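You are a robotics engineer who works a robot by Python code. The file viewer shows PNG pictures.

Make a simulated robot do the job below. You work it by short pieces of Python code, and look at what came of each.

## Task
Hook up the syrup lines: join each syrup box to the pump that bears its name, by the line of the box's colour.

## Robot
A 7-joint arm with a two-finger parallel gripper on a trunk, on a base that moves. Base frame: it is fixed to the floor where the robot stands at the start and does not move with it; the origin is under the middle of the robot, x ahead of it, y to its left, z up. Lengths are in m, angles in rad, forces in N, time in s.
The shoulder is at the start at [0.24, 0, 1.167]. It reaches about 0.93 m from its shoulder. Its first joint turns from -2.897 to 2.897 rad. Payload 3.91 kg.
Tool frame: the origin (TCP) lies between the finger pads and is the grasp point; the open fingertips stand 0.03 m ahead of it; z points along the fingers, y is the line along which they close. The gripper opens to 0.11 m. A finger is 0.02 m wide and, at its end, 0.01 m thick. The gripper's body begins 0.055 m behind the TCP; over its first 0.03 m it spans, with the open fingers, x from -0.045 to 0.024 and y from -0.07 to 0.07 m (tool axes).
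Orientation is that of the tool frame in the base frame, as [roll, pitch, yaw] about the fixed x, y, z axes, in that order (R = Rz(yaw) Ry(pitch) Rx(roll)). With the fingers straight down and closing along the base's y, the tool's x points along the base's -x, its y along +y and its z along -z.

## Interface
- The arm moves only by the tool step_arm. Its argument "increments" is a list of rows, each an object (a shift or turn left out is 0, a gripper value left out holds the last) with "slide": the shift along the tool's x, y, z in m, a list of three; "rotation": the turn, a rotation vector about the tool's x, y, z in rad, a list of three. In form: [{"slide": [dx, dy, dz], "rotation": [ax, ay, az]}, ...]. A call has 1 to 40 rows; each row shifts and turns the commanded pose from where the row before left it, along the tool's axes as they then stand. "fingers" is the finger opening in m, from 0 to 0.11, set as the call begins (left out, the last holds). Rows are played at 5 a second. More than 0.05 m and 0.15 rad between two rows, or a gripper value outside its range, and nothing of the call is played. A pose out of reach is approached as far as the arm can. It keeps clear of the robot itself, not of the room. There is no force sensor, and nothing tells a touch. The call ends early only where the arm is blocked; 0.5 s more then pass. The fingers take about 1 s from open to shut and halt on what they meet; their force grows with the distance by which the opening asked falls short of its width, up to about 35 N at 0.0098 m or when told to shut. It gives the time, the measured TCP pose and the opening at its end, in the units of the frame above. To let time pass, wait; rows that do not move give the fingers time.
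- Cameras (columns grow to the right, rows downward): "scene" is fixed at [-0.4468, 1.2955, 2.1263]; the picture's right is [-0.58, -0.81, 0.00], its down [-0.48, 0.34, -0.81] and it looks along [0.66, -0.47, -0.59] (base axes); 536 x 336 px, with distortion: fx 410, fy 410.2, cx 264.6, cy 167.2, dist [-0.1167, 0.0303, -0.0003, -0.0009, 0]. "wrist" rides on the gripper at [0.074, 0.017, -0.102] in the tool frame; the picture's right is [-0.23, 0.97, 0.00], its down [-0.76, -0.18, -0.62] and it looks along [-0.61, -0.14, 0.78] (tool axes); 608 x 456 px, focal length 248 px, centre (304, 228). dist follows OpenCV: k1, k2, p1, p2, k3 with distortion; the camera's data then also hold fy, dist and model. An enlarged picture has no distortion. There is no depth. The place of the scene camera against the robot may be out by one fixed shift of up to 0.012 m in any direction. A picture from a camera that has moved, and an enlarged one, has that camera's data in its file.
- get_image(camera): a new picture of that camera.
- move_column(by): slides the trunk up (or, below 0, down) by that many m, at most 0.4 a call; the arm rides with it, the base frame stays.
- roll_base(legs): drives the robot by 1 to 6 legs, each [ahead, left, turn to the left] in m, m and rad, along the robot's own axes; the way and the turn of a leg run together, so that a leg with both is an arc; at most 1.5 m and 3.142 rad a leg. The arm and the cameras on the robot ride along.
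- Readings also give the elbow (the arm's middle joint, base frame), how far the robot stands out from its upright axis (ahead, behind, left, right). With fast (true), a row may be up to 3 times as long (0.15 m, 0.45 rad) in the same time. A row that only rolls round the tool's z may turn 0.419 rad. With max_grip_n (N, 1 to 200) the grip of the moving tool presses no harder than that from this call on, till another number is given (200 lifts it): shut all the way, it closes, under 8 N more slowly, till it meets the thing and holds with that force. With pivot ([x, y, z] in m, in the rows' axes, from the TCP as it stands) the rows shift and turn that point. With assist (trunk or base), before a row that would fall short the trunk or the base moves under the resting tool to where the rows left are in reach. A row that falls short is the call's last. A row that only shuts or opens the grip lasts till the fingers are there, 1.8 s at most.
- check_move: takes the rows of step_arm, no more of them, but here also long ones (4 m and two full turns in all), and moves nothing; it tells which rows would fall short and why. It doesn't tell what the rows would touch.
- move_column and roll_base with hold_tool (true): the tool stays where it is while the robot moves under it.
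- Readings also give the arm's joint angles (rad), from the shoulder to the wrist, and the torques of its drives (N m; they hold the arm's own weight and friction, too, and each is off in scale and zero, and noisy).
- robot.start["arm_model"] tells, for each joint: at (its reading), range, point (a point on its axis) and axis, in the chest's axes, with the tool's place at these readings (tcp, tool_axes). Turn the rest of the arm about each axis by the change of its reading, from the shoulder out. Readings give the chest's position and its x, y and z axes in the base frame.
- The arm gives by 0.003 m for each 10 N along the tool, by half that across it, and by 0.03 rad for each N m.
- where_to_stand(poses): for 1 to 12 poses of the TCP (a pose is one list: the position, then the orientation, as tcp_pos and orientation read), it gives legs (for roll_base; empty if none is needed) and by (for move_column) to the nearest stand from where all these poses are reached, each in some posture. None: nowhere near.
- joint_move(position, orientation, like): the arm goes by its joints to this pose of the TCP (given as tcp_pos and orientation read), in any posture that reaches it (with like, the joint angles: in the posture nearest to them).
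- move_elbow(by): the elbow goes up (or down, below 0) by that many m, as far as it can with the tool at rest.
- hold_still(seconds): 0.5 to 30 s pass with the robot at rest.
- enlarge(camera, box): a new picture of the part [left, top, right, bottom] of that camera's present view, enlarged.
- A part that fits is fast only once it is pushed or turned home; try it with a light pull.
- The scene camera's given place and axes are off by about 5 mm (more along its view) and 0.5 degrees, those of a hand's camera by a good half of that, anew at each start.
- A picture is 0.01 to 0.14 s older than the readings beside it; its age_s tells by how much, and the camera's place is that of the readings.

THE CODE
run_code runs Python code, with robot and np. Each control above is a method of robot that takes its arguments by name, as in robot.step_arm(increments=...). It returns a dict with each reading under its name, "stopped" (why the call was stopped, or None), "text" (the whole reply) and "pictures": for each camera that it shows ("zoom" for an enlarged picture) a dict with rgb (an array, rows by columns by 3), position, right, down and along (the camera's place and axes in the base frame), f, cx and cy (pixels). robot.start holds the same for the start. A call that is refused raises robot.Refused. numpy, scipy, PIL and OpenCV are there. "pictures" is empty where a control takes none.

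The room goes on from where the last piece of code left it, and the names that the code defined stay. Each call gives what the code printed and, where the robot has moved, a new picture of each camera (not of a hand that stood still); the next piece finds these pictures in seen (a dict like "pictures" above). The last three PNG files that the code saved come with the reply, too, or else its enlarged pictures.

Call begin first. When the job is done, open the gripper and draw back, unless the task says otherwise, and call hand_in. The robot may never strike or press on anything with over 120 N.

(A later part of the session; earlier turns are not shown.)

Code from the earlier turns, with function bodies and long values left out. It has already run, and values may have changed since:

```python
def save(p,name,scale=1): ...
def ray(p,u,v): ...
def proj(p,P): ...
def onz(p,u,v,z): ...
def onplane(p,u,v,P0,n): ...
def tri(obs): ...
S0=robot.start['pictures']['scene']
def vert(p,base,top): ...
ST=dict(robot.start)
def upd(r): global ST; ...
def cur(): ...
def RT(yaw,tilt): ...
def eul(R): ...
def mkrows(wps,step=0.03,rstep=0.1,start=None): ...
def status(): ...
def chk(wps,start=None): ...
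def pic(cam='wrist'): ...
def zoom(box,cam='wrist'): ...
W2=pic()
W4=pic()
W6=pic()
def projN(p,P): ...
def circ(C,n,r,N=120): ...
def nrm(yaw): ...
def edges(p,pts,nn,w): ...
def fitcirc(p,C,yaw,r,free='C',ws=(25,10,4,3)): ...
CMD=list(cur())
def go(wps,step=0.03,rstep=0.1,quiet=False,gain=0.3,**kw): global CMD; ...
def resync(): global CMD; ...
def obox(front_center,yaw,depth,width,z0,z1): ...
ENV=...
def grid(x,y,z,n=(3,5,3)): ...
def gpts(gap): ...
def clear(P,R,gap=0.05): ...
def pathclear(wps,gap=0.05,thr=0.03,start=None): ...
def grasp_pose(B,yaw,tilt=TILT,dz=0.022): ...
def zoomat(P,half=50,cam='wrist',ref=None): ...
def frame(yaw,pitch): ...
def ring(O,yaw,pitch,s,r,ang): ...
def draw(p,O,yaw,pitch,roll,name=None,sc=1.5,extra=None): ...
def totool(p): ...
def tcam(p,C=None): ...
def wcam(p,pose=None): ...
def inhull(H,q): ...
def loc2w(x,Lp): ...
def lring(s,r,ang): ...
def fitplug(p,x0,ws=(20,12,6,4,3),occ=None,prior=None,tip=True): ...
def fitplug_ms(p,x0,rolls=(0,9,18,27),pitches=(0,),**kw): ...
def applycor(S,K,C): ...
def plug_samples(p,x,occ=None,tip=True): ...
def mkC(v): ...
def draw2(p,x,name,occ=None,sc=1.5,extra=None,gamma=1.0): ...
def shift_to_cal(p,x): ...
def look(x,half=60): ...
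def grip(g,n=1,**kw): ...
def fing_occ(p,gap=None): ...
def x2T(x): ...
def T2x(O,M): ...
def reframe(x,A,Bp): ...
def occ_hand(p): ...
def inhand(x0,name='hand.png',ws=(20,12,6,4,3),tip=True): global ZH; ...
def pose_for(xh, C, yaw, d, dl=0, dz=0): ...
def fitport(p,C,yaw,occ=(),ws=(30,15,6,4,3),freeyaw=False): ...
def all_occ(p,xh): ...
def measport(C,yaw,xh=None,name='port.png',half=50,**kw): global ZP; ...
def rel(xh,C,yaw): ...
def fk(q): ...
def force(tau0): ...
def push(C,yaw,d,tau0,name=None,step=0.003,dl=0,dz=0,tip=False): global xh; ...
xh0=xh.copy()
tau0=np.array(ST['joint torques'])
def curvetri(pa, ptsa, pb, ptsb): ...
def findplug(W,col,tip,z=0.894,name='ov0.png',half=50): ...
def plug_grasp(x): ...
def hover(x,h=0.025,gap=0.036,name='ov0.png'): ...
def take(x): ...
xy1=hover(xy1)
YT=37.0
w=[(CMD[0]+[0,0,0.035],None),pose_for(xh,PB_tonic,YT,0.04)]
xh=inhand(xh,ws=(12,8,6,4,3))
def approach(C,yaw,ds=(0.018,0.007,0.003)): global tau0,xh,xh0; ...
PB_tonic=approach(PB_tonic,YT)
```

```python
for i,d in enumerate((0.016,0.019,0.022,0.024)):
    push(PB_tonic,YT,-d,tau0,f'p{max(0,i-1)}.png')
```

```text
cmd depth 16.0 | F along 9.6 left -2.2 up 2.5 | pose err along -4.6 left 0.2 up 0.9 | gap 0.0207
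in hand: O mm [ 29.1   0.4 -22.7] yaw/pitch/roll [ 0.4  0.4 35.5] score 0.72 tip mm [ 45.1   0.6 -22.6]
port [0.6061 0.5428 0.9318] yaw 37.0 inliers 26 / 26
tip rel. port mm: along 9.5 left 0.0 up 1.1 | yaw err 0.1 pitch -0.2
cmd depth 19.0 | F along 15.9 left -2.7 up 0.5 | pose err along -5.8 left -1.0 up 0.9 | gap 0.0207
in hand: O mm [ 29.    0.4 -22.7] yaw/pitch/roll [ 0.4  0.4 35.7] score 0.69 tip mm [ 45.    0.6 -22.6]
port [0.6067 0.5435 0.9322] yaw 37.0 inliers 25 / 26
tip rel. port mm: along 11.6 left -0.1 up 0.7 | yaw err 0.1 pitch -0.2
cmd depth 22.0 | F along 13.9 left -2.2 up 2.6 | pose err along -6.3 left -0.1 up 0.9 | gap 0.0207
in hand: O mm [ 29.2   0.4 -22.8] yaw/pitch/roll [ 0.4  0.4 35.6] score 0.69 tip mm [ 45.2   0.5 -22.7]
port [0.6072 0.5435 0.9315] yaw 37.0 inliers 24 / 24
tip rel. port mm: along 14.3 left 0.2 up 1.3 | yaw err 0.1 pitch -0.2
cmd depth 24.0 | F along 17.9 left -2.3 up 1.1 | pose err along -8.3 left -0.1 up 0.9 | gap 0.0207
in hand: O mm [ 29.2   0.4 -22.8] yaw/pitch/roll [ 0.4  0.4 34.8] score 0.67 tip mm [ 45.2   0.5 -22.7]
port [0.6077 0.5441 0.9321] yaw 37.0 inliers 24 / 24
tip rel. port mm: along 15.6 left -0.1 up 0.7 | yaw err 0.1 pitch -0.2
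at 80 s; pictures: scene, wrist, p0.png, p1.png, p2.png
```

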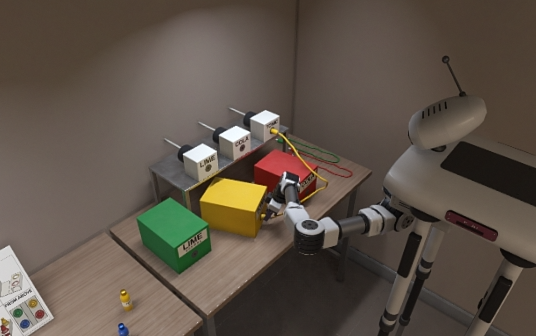

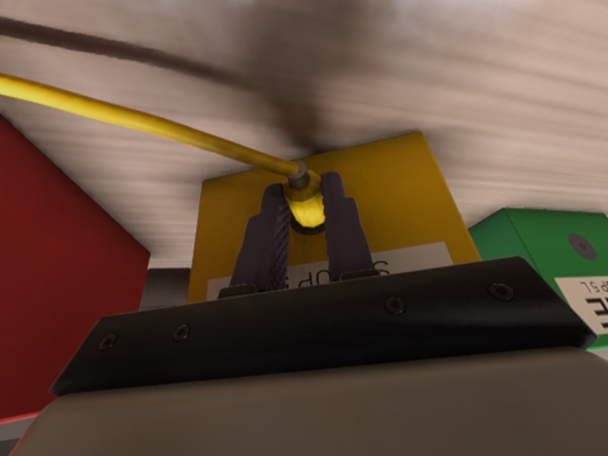

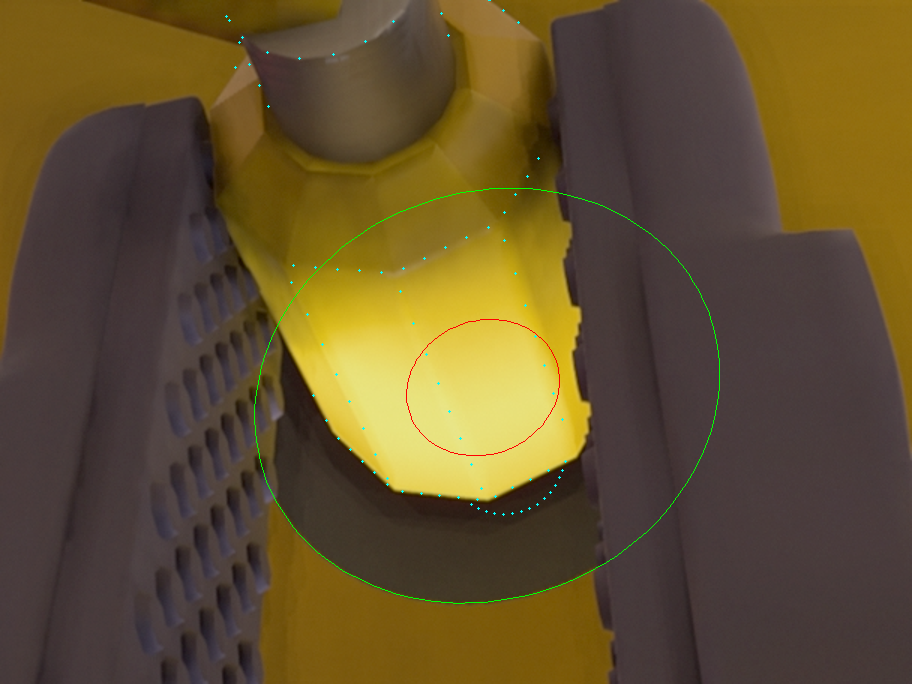

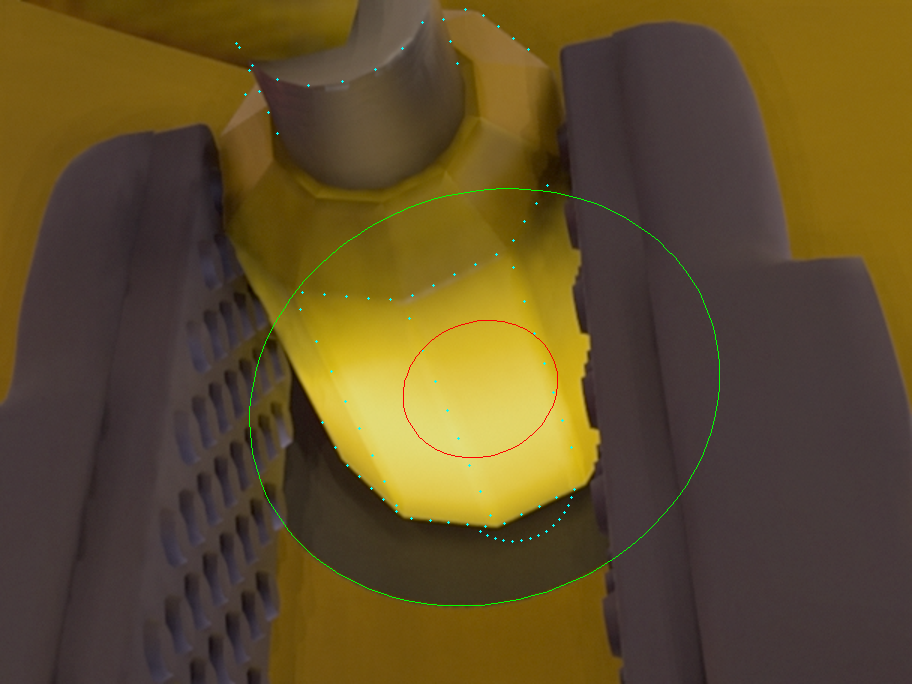

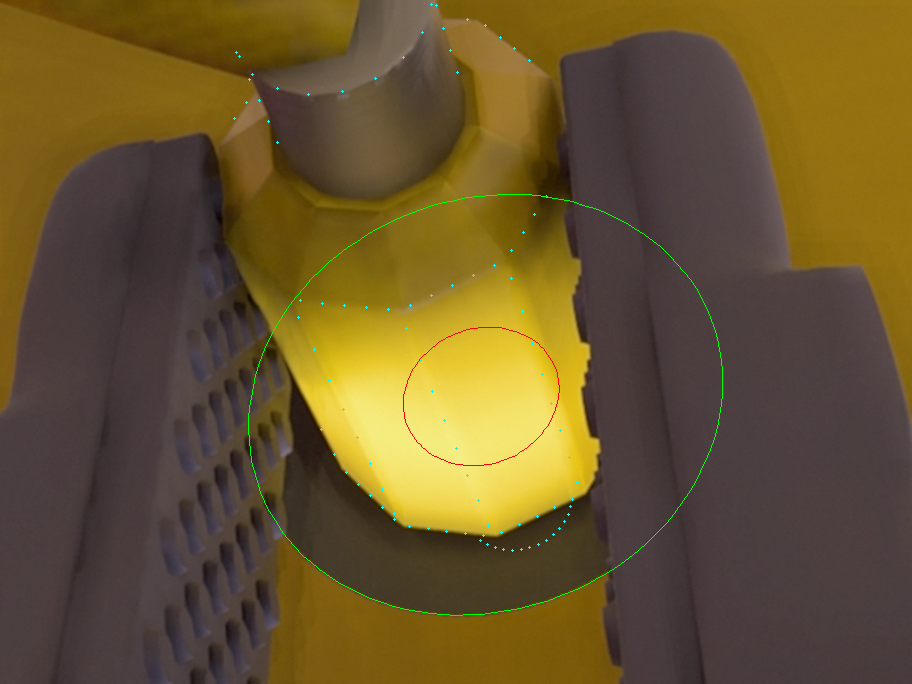

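```python
for i,d in enumerate((0.016,0.012)):
    push(PB_tonic,YT,-d,tau0,f'p{i}.png')
```

```text
cmd depth 16.0 | F along 0.4 left -0.3 up 0.6 | pose err along -0.1 left 0.2 up 0.4 | gap 0.0207
in hand: O mm [ 29.2   0.4 -22.8] yaw/pitch/roll [ 0.4  0.4 35.1] score 0.71 tip mm [ 45.2   0.5 -22.7]
port [0.6034 0.5404 0.9312] yaw 37.0 inliers 24 / 24
tip rel. port mm: along 13.2 left 0.3 up 1.6 | yaw err 0.1 pitch -0.2
cmd depth 12.0 | F along -10.0 left 0.9 up 1.9 | pose err along 3.6 left 0.3 up 0.1 | gap 0.0207
in hand: O mm [ 29.1   0.4 -22.8] yaw/pitch/roll [ 0.4  0.4 35. ] score 0.74 tip mm [ 45.1   0.5 -22.7]
port [0.6009 0.5383 0.931 ] yaw 37.0 inliers 24 / 24
tip rel. port mm: along 12.4 left 0.4 up 1.8 | yaw err 0.1 pitch -0.2
at 81 s; pictures: scene, wrist, p0.png, p1.png
```

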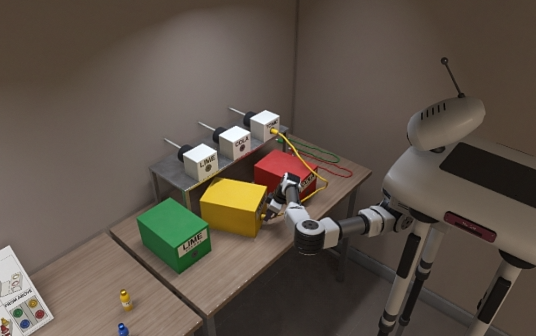

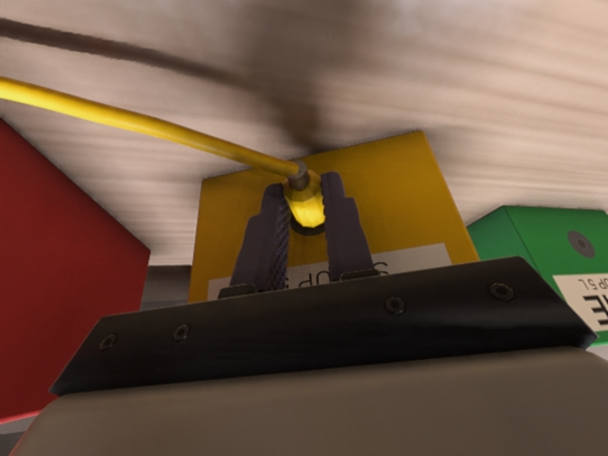

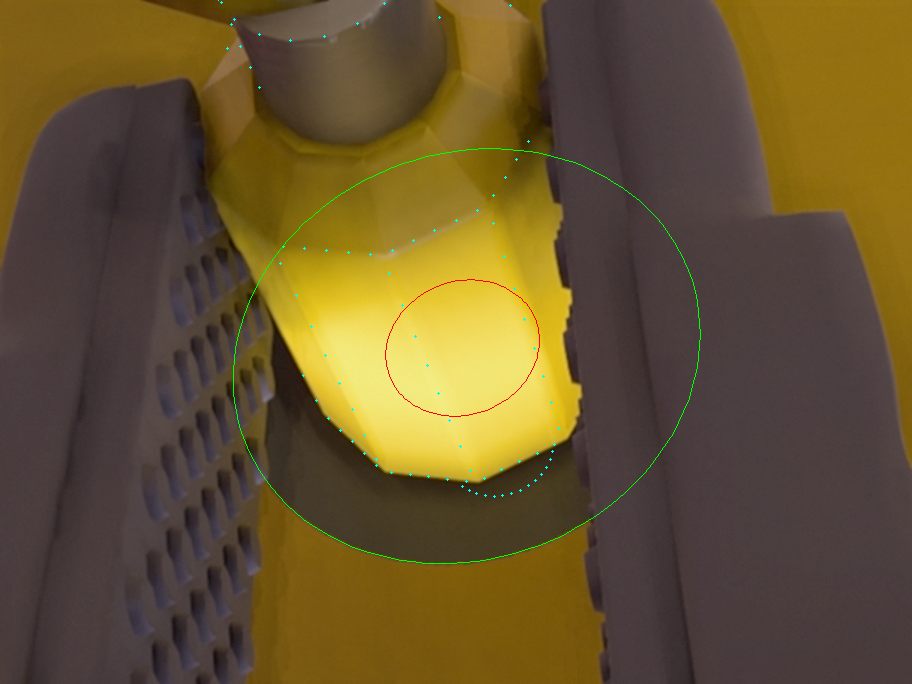

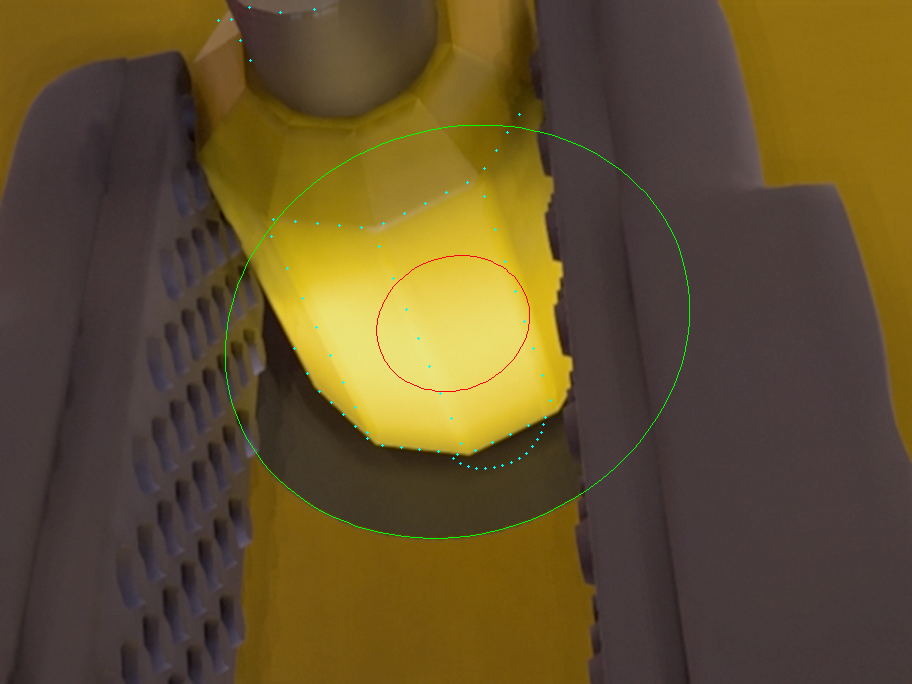

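```python
def release(C,yaw):
    go([pose_for(xh0,C,yaw,-0.0175)],step=0.003,gain=0,quiet=True)
    grip(0.038)
    P,R=CMD
    go([(P-R[:,2]*0.06,R)],step=0.012)
release(PB_tonic,YT)
Wr=pic();Zr=zoom([240,90,400,210])
w=[(CMD[0]+[-0.03,-0.02,0.10],None),([0.47,0.33,1.14],RT(19,25))]
pathclear(w);chk(w);go(w)
W14=wcam(pic())
Zs=zoom([215,105,365,265],'scene');save(Zs,'sc.png',1.5);save(Zr,'zr.png')
```

```text
gap 0.0374 tau [-0.24, 14.01, -9.25, -0.31, 0.5, 0.34, -0.06]
t 84.1 P [0.5602 0.5087 1.0128] yaw 36.8 tilt 24.4 roll -0.0 gap 0.0374 elbow [0.189, 0.6467, 1.2359] q [-1.302, 1.773, 1.574, 2.187, -1.314, -1.347, -1.367] base [-0.1004, 0.2426, 0.22] chest z 1.1648
   err mm [0.8 1.3 2.2] deg [-0.07  0.05  0.05] tau [0.13, 13.71, -9.6, -1.44, 0.24, 0.24, 0.03]
clear: {}
every row is in reach
t 86.6 P [0.4684 0.328  1.1423] yaw 18.8 tilt 24.9 roll 0.0 gap 0.0374 elbow [0.2207, 0.6223, 1.3047] q [-1.182, 1.915, 1.066, 2.484, -1.738, -1.553, -1.504] base [-0.1004, 0.2426, 0.22] chest z 1.1668
   err mm [-1.6 -2.   2.3] deg [ 0.    0.08 -0.16] tau [-0.23, 10.09, -6.57, -4.7, 0.33, 0.27, -0.01]
at 87 s; pictures: scene, wrist, sc.png, zr.png
```

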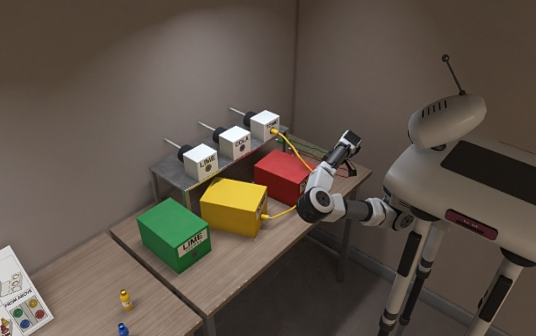

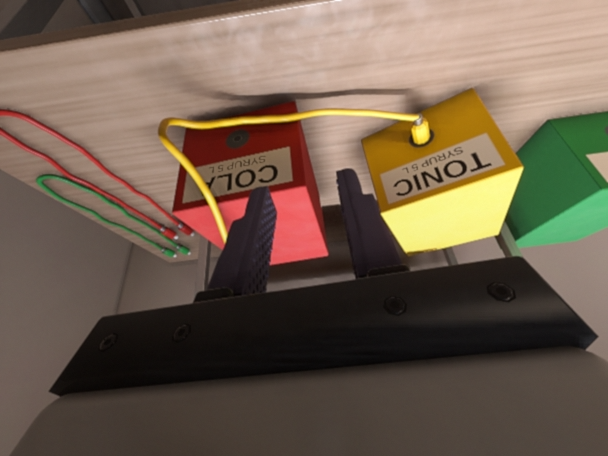

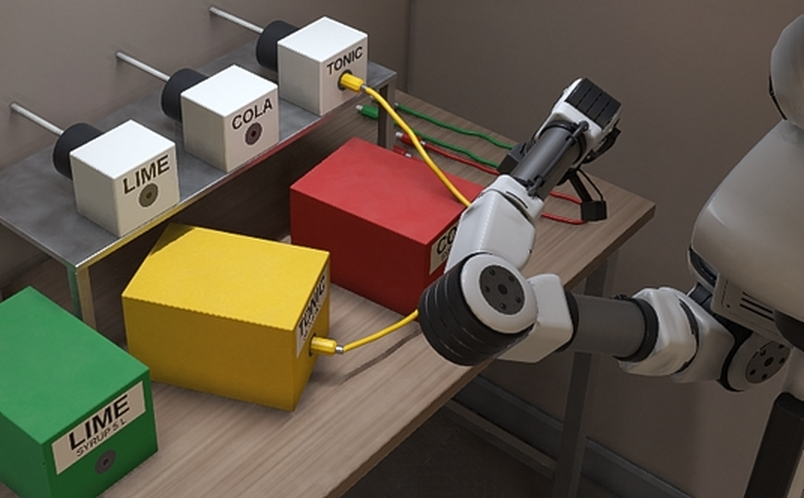

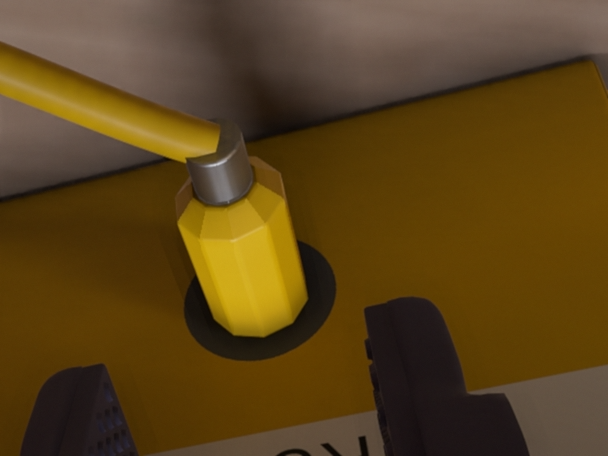

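```python
PB_cola=measport(onz(W14,237.5,139,0.932),18.8,None,name='port.png',freeyaw=True)
w=[([0.60,0.24,1.20],RT(19,3))]
pathclear(w);chk(w);go(w)
W15=wcam(pic());S15=pic('scene')
Zs=zoom([255,125,345,215],'scene');save(Zs,'sc.png',1.5)
```

```text
port [0.6124 0.2758 0.9313] yaw 18.3 inliers 120 / 120
clear: {}
every row is in reach
t 88.2 P [0.6006 0.243  1.2017] yaw 19.0 tilt 3.0 roll -0.1 gap 0.0374 elbow [0.3788, 0.5208, 1.3134] q [-0.614, 1.963, 1.26, 1.744, -1.969, -1.772, -1.339] base [-0.1004, 0.2426, 0.22] chest z 1.167
   err mm [0.6 3.  1.7] deg [-0.07 -0.06 -0.01] tau [0.15, 13.99, -9.19, -2.72, 0.05, 0.33, -0.09]
at 88 s; pictures: scene, wrist, port.png, sc.png
```

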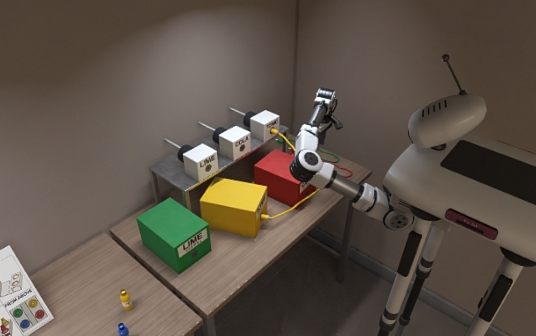

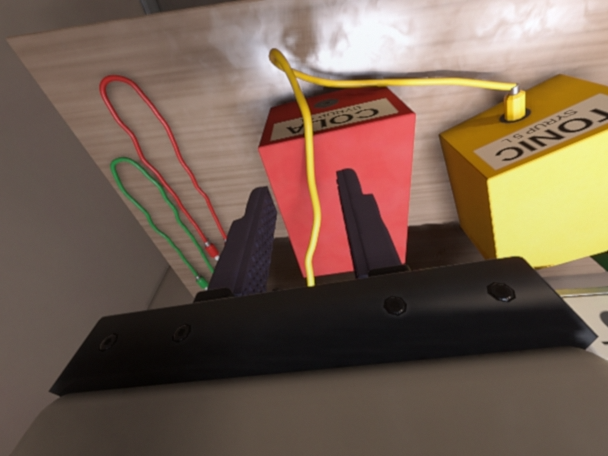

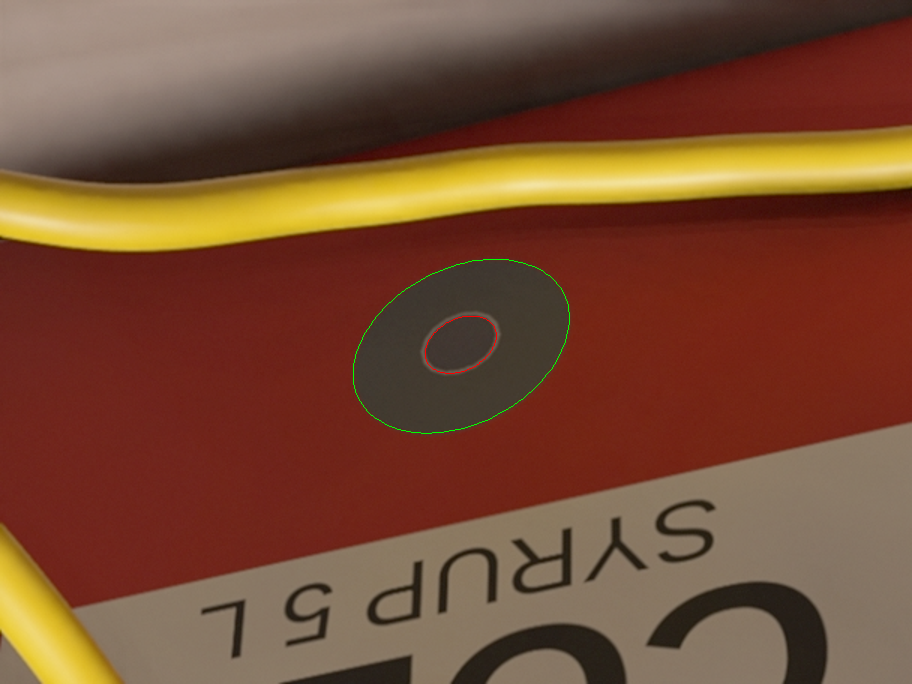

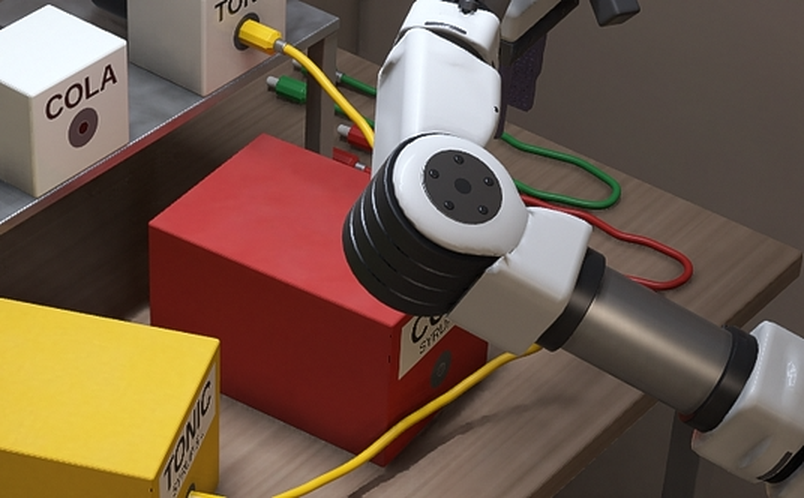

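```python
A15=[(512,87),(480,84),(450,81),(410,82),(380,83),(350,83),(330,84),(310,79),(292,71),(277,63),(272,55),(277,52),(285,64),(295,84),(305,110),(309,135),(311,180),(317,210),(314,240),(309,262)]
A14=[(417,118),(390,116),(360,114),(330,112),(300,116),(270,119),(237,121),(200,125),(180,121),(168,121),(162,128),(164,138),(178,154),(195,174),(210,197),(220,222),(227,240)]
Y3=curvetri(W15,A15[:17],W14,A14)
```

```text
(512, 87) [0.5694 0.5149 0.9305] 0.1
(480, 84) [0.5709 0.4734 0.9265] 0.0
(450, 81) [0.572  0.4338 0.9235] 0.1
(410, 82) [0.5796 0.3845 0.9165] 0.1
(380, 83) [0.5842 0.3436 0.92  ] 0.1
(350, 83) [0.5877 0.3032 0.923 ] 0.0
(330, 84) [0.5653 0.26   1.061 ] 0.1
(310, 79) [0.5864 0.2495 0.9345] 0.1
(292, 71) [0.5679 0.2272 1.0085] 0.1
(277, 63) [0.5712 0.2086 0.9505] 0.1
(272, 55) [0.5613 0.2045 0.973 ] 1.0
(277, 52) [0.5584 0.2095 0.97  ] 0.0
(285, 64) [0.564  0.2197 1.    ] 0.0
(295, 84) [0.5954 0.2311 0.927 ] 0.1
(305, 110) [0.5985 0.2432 1.0225] 0.1
(309, 135) [0.6202 0.2496 1.032 ] 0.1
(311, 180) [0.6644 0.2566 1.0485] 0.1
at 88 s; pictures: none, as the robot has not moved
```

```python
YC=18.4
H=np.array([0.580,0.230,1.010]);Rh=RT(38,20)
Ph=H-Rh[:,2]*0.018
w=[(Ph-Rh[:,2]*0.07,Rh)]
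pathclear(w+[(Ph,Rh)],0.045);chk(w+[(Ph,Rh),(Ph+[0,0,0.13],Rh),([0.66,0.42,1.17],RT(-10,20)),([0.70,0.55,1.08],RT(-50,20))])
go(w,fingers=0.045)
W16=wcam(pic())
draw2(W16,None,'ov0.png',extra=[(circ(H,nrm(38),0.005),'cyan')])
```

```text
clear: {('fing', 'colabox'): 0.022}
every row is in reach
t 89.7 P [0.554  0.2116 1.0928] yaw 38.1 tilt 20.2 roll -0.0 gap 0.0454 elbow [0.3928, 0.5113, 1.2987] q [-0.578, 1.932, 1.424, 2.15, -1.635, -1.648, -2.026] base [-0.1004, 0.2426, 0.22] chest z 1.1672
   err mm [-2.3  0.1  0.1] deg [ 0.08 -0.15  0.12] tau [-0.17, 11.99, -8.32, -3.03, 0.28, 0.12, -0.03]
at 90 s; pictures: scene, wrist, ov0.png
```

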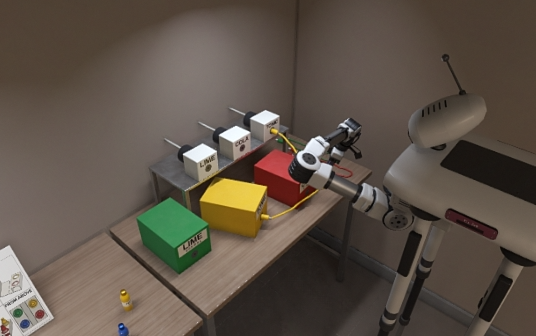

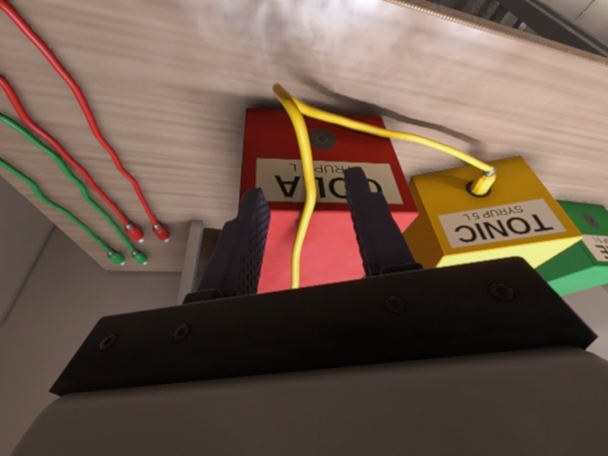

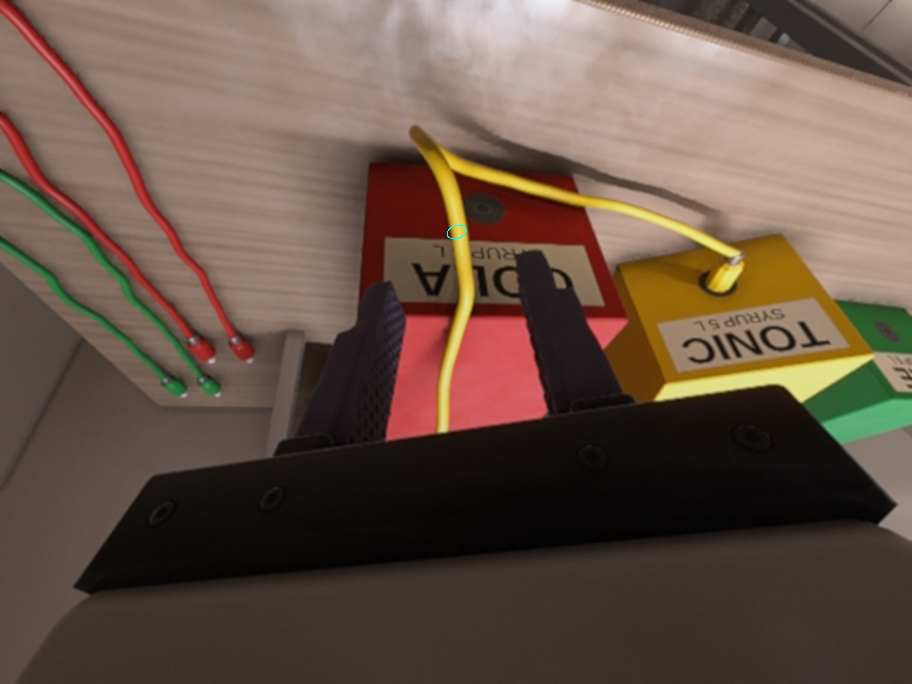

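```python
Ph=H-Rh[:,2]*0.013+[-0.002,0,0]
pathclear([(Ph,Rh)],0.045)
go([(Ph,Rh)],step=0.015)
grip(0.0,max_grip_n=14)
Wa=pic()
go([(Ph+[0.0,0.02,0.07],Rh),([0.61,0.30,1.16],RT(20,20))],step=0.015,rstep=0.06)
save(Wa,'wa.png')
```

```text
clear: {('fing', 'colabox'): 0.023}
t 91.2 P [0.5734 0.2262 1.0212] yaw 38.0 tilt 20.1 roll 0.0 gap 0.0454 elbow [0.402, 0.5231, 1.2592] q [-0.578, 1.831, 1.576, 2.154, -1.468, -1.574, -2.023] base [-0.1004, 0.2426, 0.22] chest z 1.1672
   err mm [-1.1 -1.1 -1. ] deg [ 0.09 -0.07  0.03] tau [-0.15, 13.31, -9.11, -1.33, 0.2, -0.02, -0.03]
gap 0.0069 tau [0.24, 13.08, -9.25, -1.57, 0.32, 0.01, 0.0]
t 96.5 P [0.6109 0.3008 1.1603] yaw 20.2 tilt 20.1 roll -0.1 gap 0.0065 elbow [0.3391, 0.5682, 1.2874] q [-0.794, 1.894, 1.264, 1.986, -1.649, -1.637, -1.365] base [-0.1004, 0.2426, 0.22] chest z 1.1666
   err mm [0.9 0.8 0.3] deg [-0.11 -0.1   0.15] tau [0.81, 13.7, -8.72, -2.58, 0.51, 0.33, -0.08]
at 96 s; pictures: scene, wrist, wa.png
```

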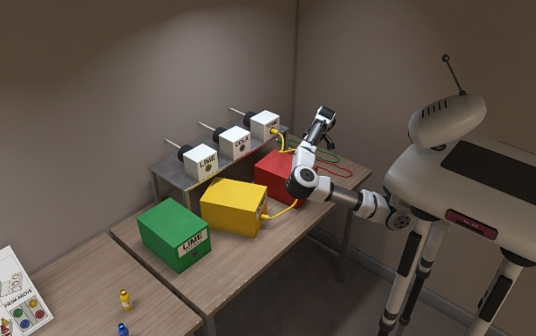

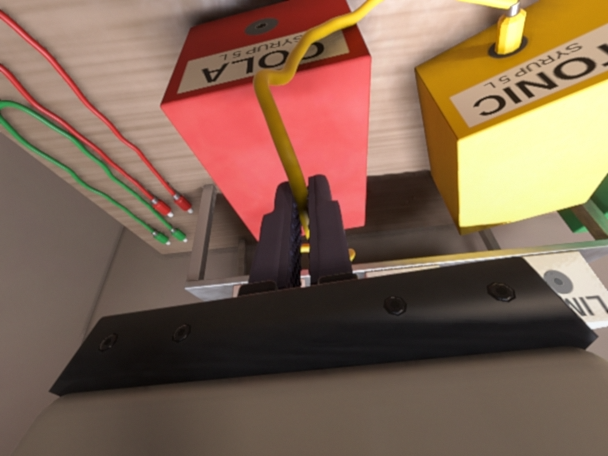

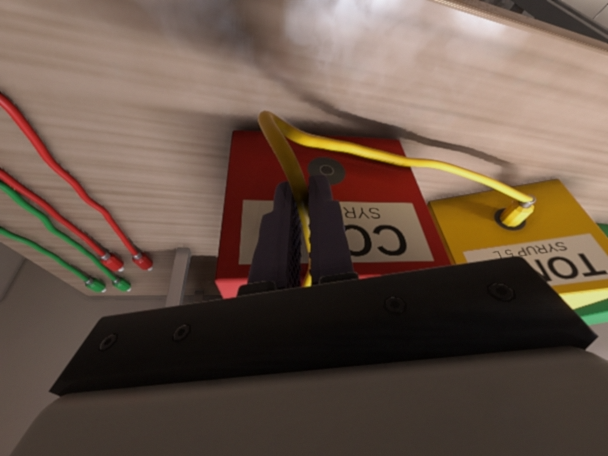

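```python
w=[([0.64,0.41,1.17],RT(-20,20)),([0.69,0.48,1.14],RT(-50,20))]
pathclear(w,0.01);chk(w);go(w,step=0.012,rstep=0.05)
Zs=zoom([215,105,335,235],'scene');save(Zs,'sc.png',1.5)
```

```text
clear: {}
every row is in reach
t 101.9 P [0.6885 0.4793 1.1382] yaw -50.0 tilt 20.3 roll -0.0 gap 0.0064 elbow [0.3173, 0.6072, 1.1955] q [-0.906, 1.614, 1.182, 1.449, -1.749, -1.656, 0.499] base [-0.1004, 0.2426, 0.22] chest z 1.1653
   err mm [-1.5 -0.7 -1.8] deg [-0.24 -0.16 -0.01] tau [-0.44, 18.41, -9.18, 0.68, -0.21, 0.62, -0.03]
at 102 s; pictures: scene, wrist, sc.png
```

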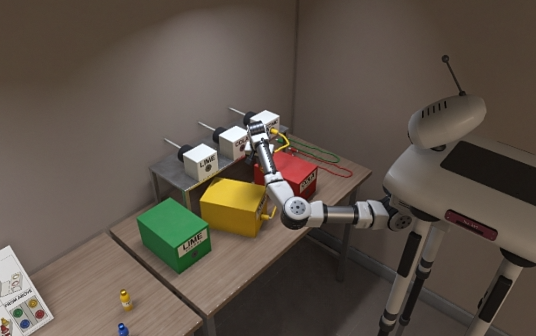

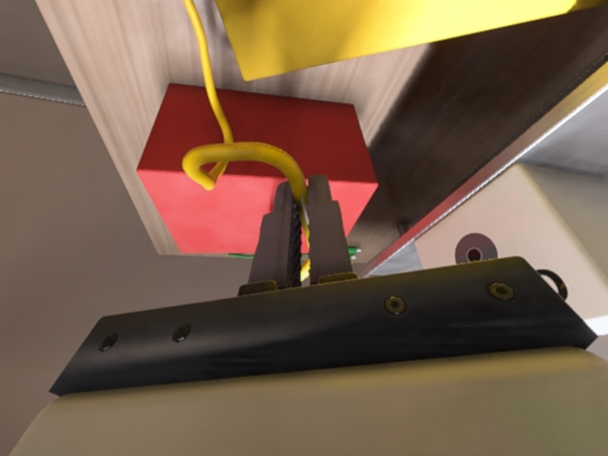

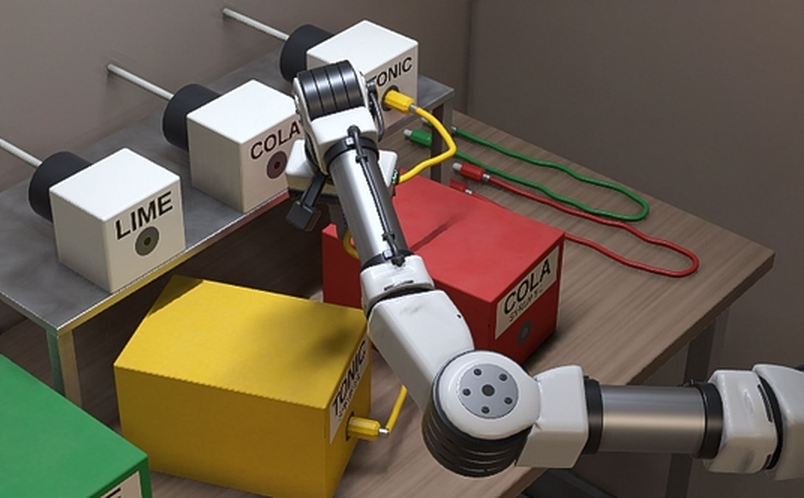

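```python
w=[([0.71,0.47,1.055],RT(-50,20))]
pathclear(w,0.03);go(w,step=0.012,rstep=0.05)
grip(0.03,max_grip_n=200)
w=[([0.69,0.48,1.17],RT(-50,20)),([0.60,0.40,1.22],RT(0,15)),([0.56,0.36,1.22],RT(13,10))]
pathclear(w,0.03);go(w,step=0.02)
Zs=zoom([215,105,335,235],'scene');save(Zs,'sc.png',1.5)
```

```text
clear: {}
t 104.2 P [0.7101 0.4682 1.0547] yaw -49.8 tilt 20.3 roll 0.0 gap 0.0064 elbow [0.3246, 0.6063, 1.1552] q [-0.887, 1.51, 1.288, 1.466, -1.655, -1.539, 0.515] base [-0.1005, 0.2426, 0.22] chest z 1.1656
   err mm [ 0.1 -1.8 -0.3] deg [-0.2  -0.21  0.19] tau [0.07, 18.61, -10.49, 0.62, -0.34, 0.52, -0.08]
gap 0.0304 tau [0.11, 18.0, -9.78, 0.53, -0.27, 0.48, -0.03]
clear: {}
t 109.3 P [0.5594 0.3614 1.2202] yaw 12.8 tilt 10.1 roll 0.1 gap 0.0304 elbow [0.2775, 0.5951, 1.313] q [-0.995, 1.953, 1.121, 1.922, -1.941, -1.742, -1.051] base [-0.1004, 0.2426, 0.22] chest z 1.166
   err mm [-0.6  1.4  0.2] deg [ 0.11 -0.06 -0.17] tau [0.3, 11.82, -8.02, -3.77, 0.05, 0.18, 0.01]
at 109 s; pictures: scene, wrist, sc.png
```

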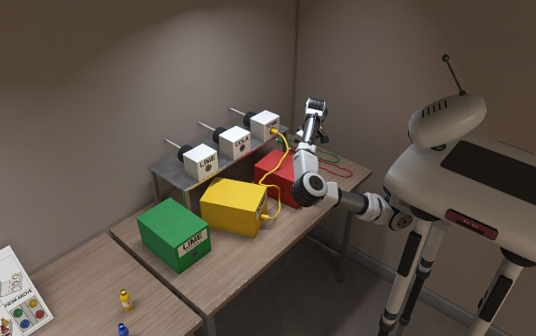

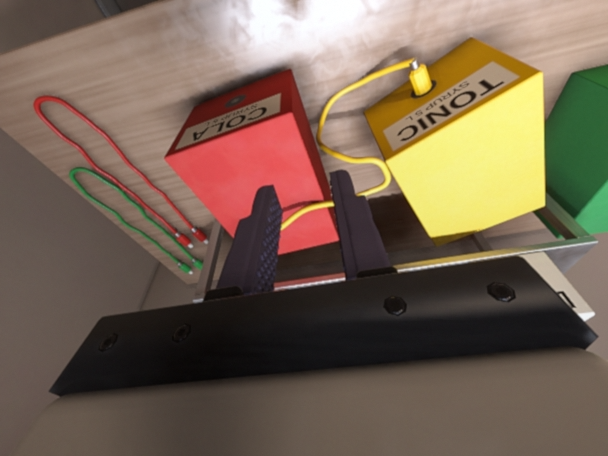

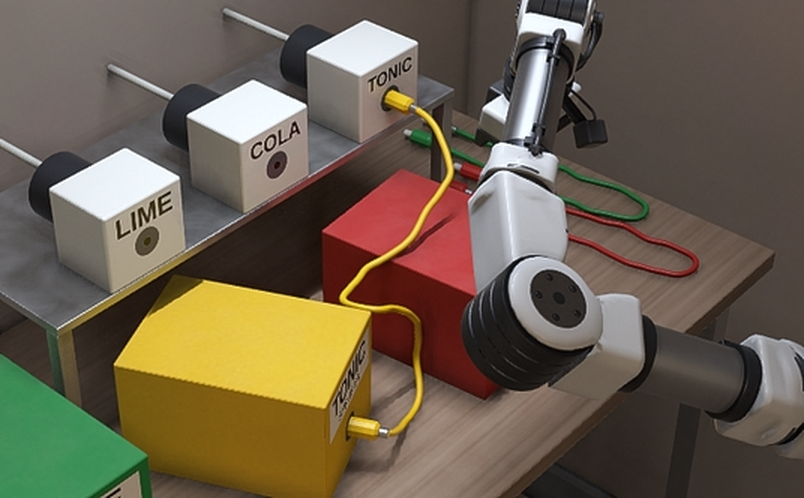

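```python
def vline(obs):
    A=[];b=[]
    for p,u,v in obs:
        o,d=ray(p,u,v);n=np.array([-d[1],d[0]]);n/=np.linalg.norm(n);A.append(n);b.append(n@o[:2])
    return np.linalg.lstsq(np.array(A),np.array(b),rcond=None)[0]
cn=vline([(S0,295,80),(W2,240,235),(W6,76,250),(W4,80,260)]);print('corner',cn)
def uvT(P): d=np.array(P[:2])-[0.5747,-0.092];return round(d@nrm(12.4)[:2],3),round(d@nrm(102.4)[:2],3)
print('corner uv',uvT(cn),'g1',uvT([1.095,0.02]),'g2',uvT([1.08,0.066]),'table right edge',uvT([0.9075,-0.0838]),'base',uvT(ST['robot x, y, heading']))
def baseto(x,y,h):
    bx,by,bh=ST['robot x, y, heading'];d=np.array([x-bx,y-by]);c,s_=np.cos(bh),np.sin(bh)
    legs=[[float(c*d[0]+s_*d[1]),float(-s_*d[0]+c*d[1]),0.0]]
    dh=np.radians(h)-bh
    if abs(dh)>0.03: legs.append([0,0,float(dh)])
    r=upd(robot.roll_base(legs=legs));resync();status();return r
go([([0.56,0.36,1.28],RT(13,25))])
baseto(0.08,0.06,12.5)
```

```text
corner [ 1.2911 -0.1915]
corner uv (np.float64(0.678), np.float64(-0.251)) g1 (np.float64(0.532), np.float64(-0.002)) g2 (np.float64(0.527), np.float64(0.046)) table right edge (np.float64(0.327), np.float64(-0.063)) base (np.float64(-0.588), np.float64(0.472))
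t 110.3 P [0.559  0.3599 1.2809] yaw 12.7 tilt 24.9 roll 0.0 gap 0.0304 elbow [0.2492, 0.5936, 1.3368] q [-1.061, 2.007, 0.976, 1.972, -1.836, -1.682, -1.068] base [-0.1004, 0.2426, 0.22] chest z 1.1665
   err mm [-1.  -0.1  0.9] deg [ 0.01  0.08 -0.29] tau [-0.13, 11.45, -8.32, -4.27, 0.27, 0.31, -0.07]
t 112.7 P [0.7427 0.1793 1.28  ] yaw 12.8 tilt 24.9 roll 0.0 gap 0.0304 elbow [0.4354, 0.4116, 1.3365] q [-1.061, 2.007, 0.977, 1.972, -1.838, -1.684, -1.068] base [0.0866, 0.0649, 0.227] chest z 1.1667
at 113 s; pictures: scene, wrist
```

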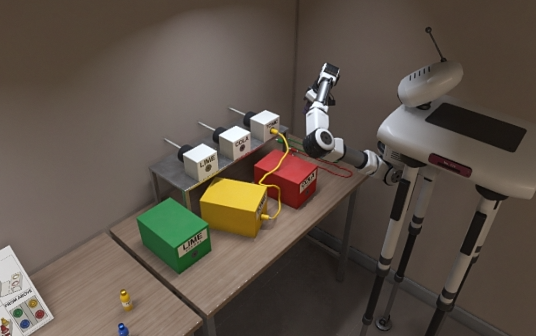

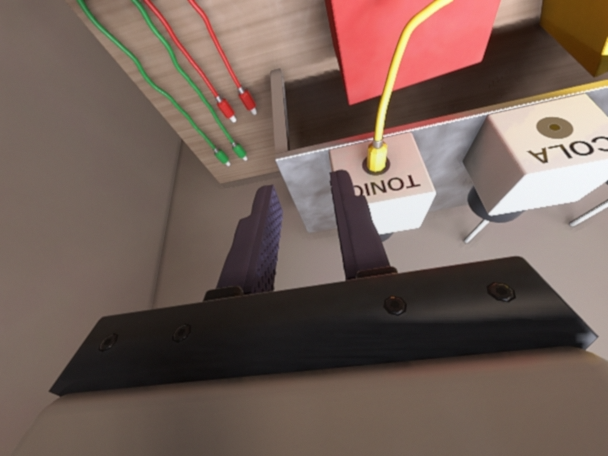

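```python
ENV['wallR']=obox(np.array([0.5747,-0.092])+nrm(102.4)[:2]*(-0.35)+nrm(12.4)[:2]*(-1),12.4,2,0.2,0,2.5)
ENV['wallB']=obox(np.array([0.5747,-0.092])+nrm(102.4)[:2]*0.5+nrm(12.4)[:2]*0.67,12.4,0.2,3,0,2.5)
def armclear():
    pts,_,tcp=fk(ST['joint angles']);out={}
    for n,a,b,r in [('upper',pts[1],pts[3],0.065),('fore',pts[3],pts[5],0.05)]:
        W=a+(b-a)*np.linspace(0,1,15)[:,None]
        for en,(c,A,h) in ENV.items():
            q=np.abs((W-c)@A)-h;d=np.linalg.norm(np.maximum(q,0),axis=1).min()-r
            if d<0.08: out[(n,en)]=round(float(d),3)
    print('arm clear',out)
w=[([0.85,0.04,1.2],RT(15,25)),([1.02,0.045,1.02],RT(16,25))]
pathclear(w+[([1.065,0.06,0.915],RT(16,25))],0.036,thr=0.06)
chk(w+[([1.065,0.06,0.915],RT(16,25)),([0.95,0.02,1.25],RT(13,40)),([0.8,0.0,1.55],RT(13,80)),([0.72,0.0,1.75],RT(13,115))])
go(w);armclear()
W17=wcam(pic())
```

```text
clear: {('fing', 'table'): 0.002, ('body', 'shelf'): 0.034, ('body', 'leg1'): 0.041, ('body', 'leg2'): 0.047, ('back', 'shelf'): 0.048, ('back', 'leg1'): 0.058, ('cam', 'shelf'): 0.054, ('cam', 'leg1'): 0.058}
every row is in reach
t 116.4 P [1.0216 0.0474 1.0191] yaw 16.1 tilt 25.1 roll 0.4 gap 0.0304 elbow [0.6527, 0.2461, 1.1978] q [-0.239, 1.676, 1.606, 1.227, -1.295, -1.363, -1.08] base [0.0869, 0.0646, 0.227] chest z 1.1625
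   err mm [ 1.6  2.4 -0.9] deg [0.41 0.02 0.09] tau [-0.11, 20.49, -9.85, -0.38, 0.46, 0.47, -0.09]
arm clear {}
at 116 s; pictures: scene, wrist
```

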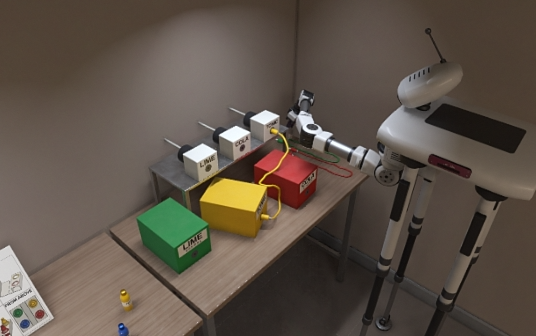

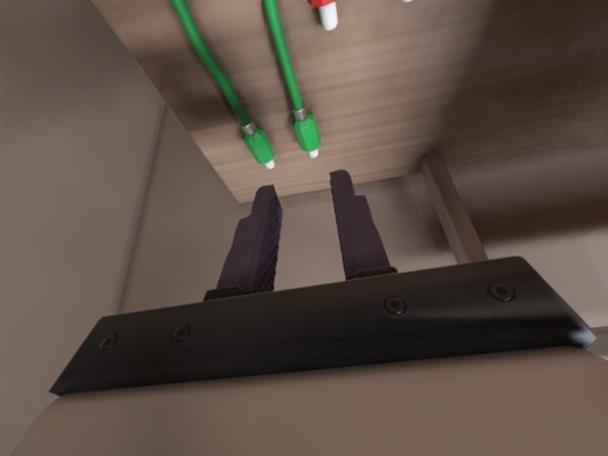

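```python
xg2=findplug(W17,(300,114),(314,155),name='ov1.png')
xg2=hover(xg2);armclear()
```

```text
len 0.05252166088195924 yaw 19.51057155253
[([1.0886, 0.0686, 0.8958, 18.5932, -0.6447, -16.4512], 0.73), ([1.0887, 0.0686, 0.8957, 18.5744, -0.5768, 15.7138], 0.72), ([1.0886, 0.0686, 0.8958, 18.595, -0.6608, 15.7779], 0.71), ([1.0886, 0.0686, 0.8957, 18.575, -0.5328, 15.6487], 0.7)]
clear: {('fing', 'table'): 0.004}
t 117.9 P [1.0609 0.0574 0.9408] yaw 18.7 tilt 24.9 roll 0.1 gap 0.0363 elbow [0.6668, 0.2085, 1.1541] q [-0.134, 1.536, 1.642, 0.974, -1.215, -1.25, -1.018] base [0.0869, 0.0646, 0.226] chest z 1.1696
   err mm [-0.5 -1.7 -1.2] deg [0.09 0.17 0.07] tau [0.38, 21.83, -7.71, 0.31, 0.41, 0.32, -0.09]
[  1.0905   0.0696   0.8951  18.3779  -0.2197 -17.7969] 0.6405228758169934
arm clear {('upper', 'colabox'): 0.058, ('fore', 'colabox'): 0.071, ('fore', 'ptonic'): 0.075, ('fore', 'shelf'): 0.017, ('fore', 'leg1'): 0.028}
at 118 s; pictures: scene, wrist, ov1.png, ov0.png
```

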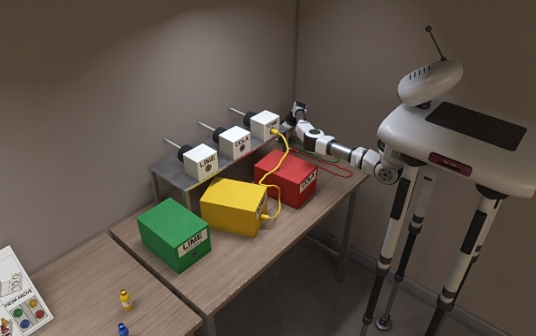

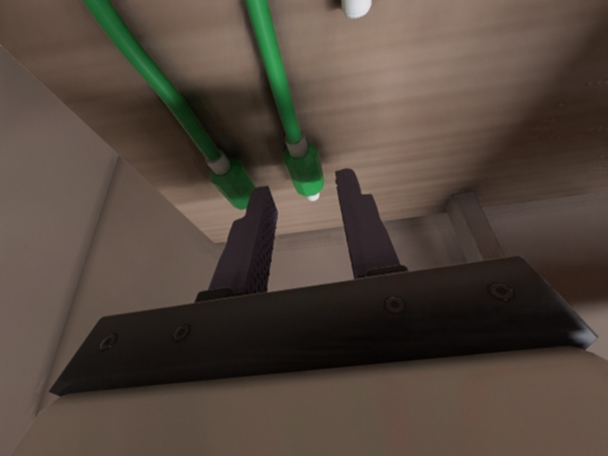

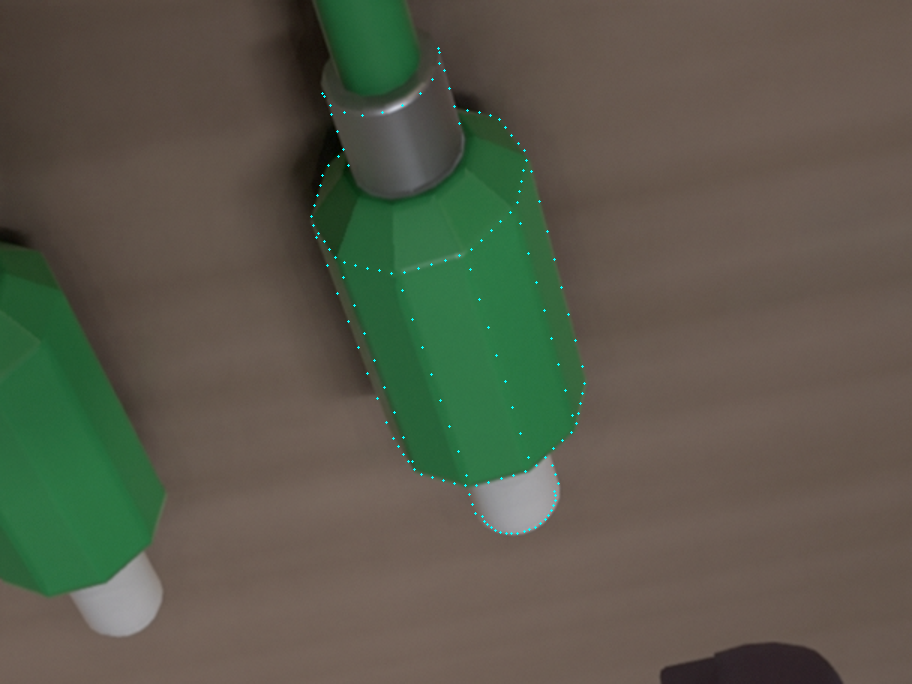

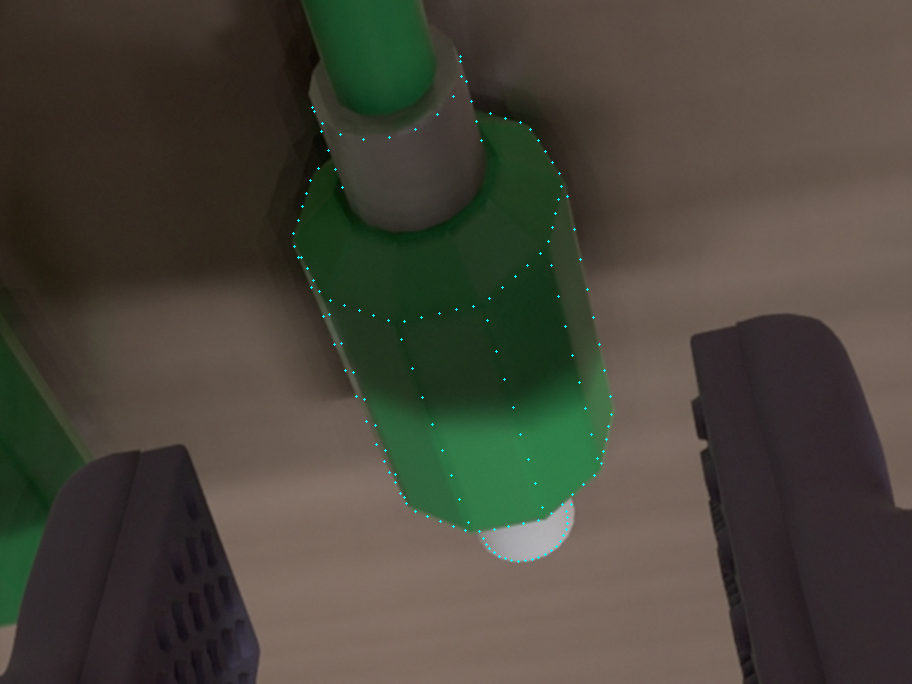

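```python
r=upd(robot.move_elbow(by=0.07));status();armclear()
Z=look(xg2);x,sc,_=fitplug(Z,xg2,occ=fing_occ(Z));print(x,sc);xg2=x
xh=take(xg2);armclear()
```

```text
t 119.1 P [1.0607 0.0573 0.9409] yaw 18.7 tilt 25.0 roll 0.1 gap 0.0363 elbow [0.6659, 0.1872, 1.2191] q [-0.065, 1.765, 2.103, 0.977, -1.653, -1.012, -1.056] base [0.0869, 0.0646, 0.227] chest z 1.1696
arm clear {('fore', 'shelf'): 0.037, ('fore', 'leg1'): 0.047}
[  1.0909   0.07     0.8946  18.5405   0.2749 -17.4059] 0.6993464052287581
t 120.3 P [1.0626 0.0602 0.9156] yaw 18.7 tilt 25.0 roll 0.1 gap 0.0363 elbow [0.669, 0.1849, 1.206] q [-0.047, 1.733, 2.138, 0.946, -1.66, -0.976, -1.051] base [0.0869, 0.0646, 0.226] chest z 1.1676
   err mm [-1.1 -0.4 -0.2] deg [0.12 0.06 0.12] tau [0.9, 22.08, -6.37, -4.51, 0.33, 0.41, 0.09]
before closing [ 28.6  -0.6 -22. ] [ -0.1   0.1 -17.2] 0.664179104477612
gap 0.0198 tau [0.36, 22.36, -6.3, -3.42, 0.23, 0.38, -0.05]
in hand: O mm [ 28.4   0.5 -22.2] yaw/pitch/roll [  0.6   0.3 -17.7] score 0.65 tip mm [ 44.4   0.7 -22.1]
arm clear {('fore', 'shelf'): 0.02, ('fore', 'leg1'): 0.03}
at 121 s; pictures: scene, wrist, hand.png
```

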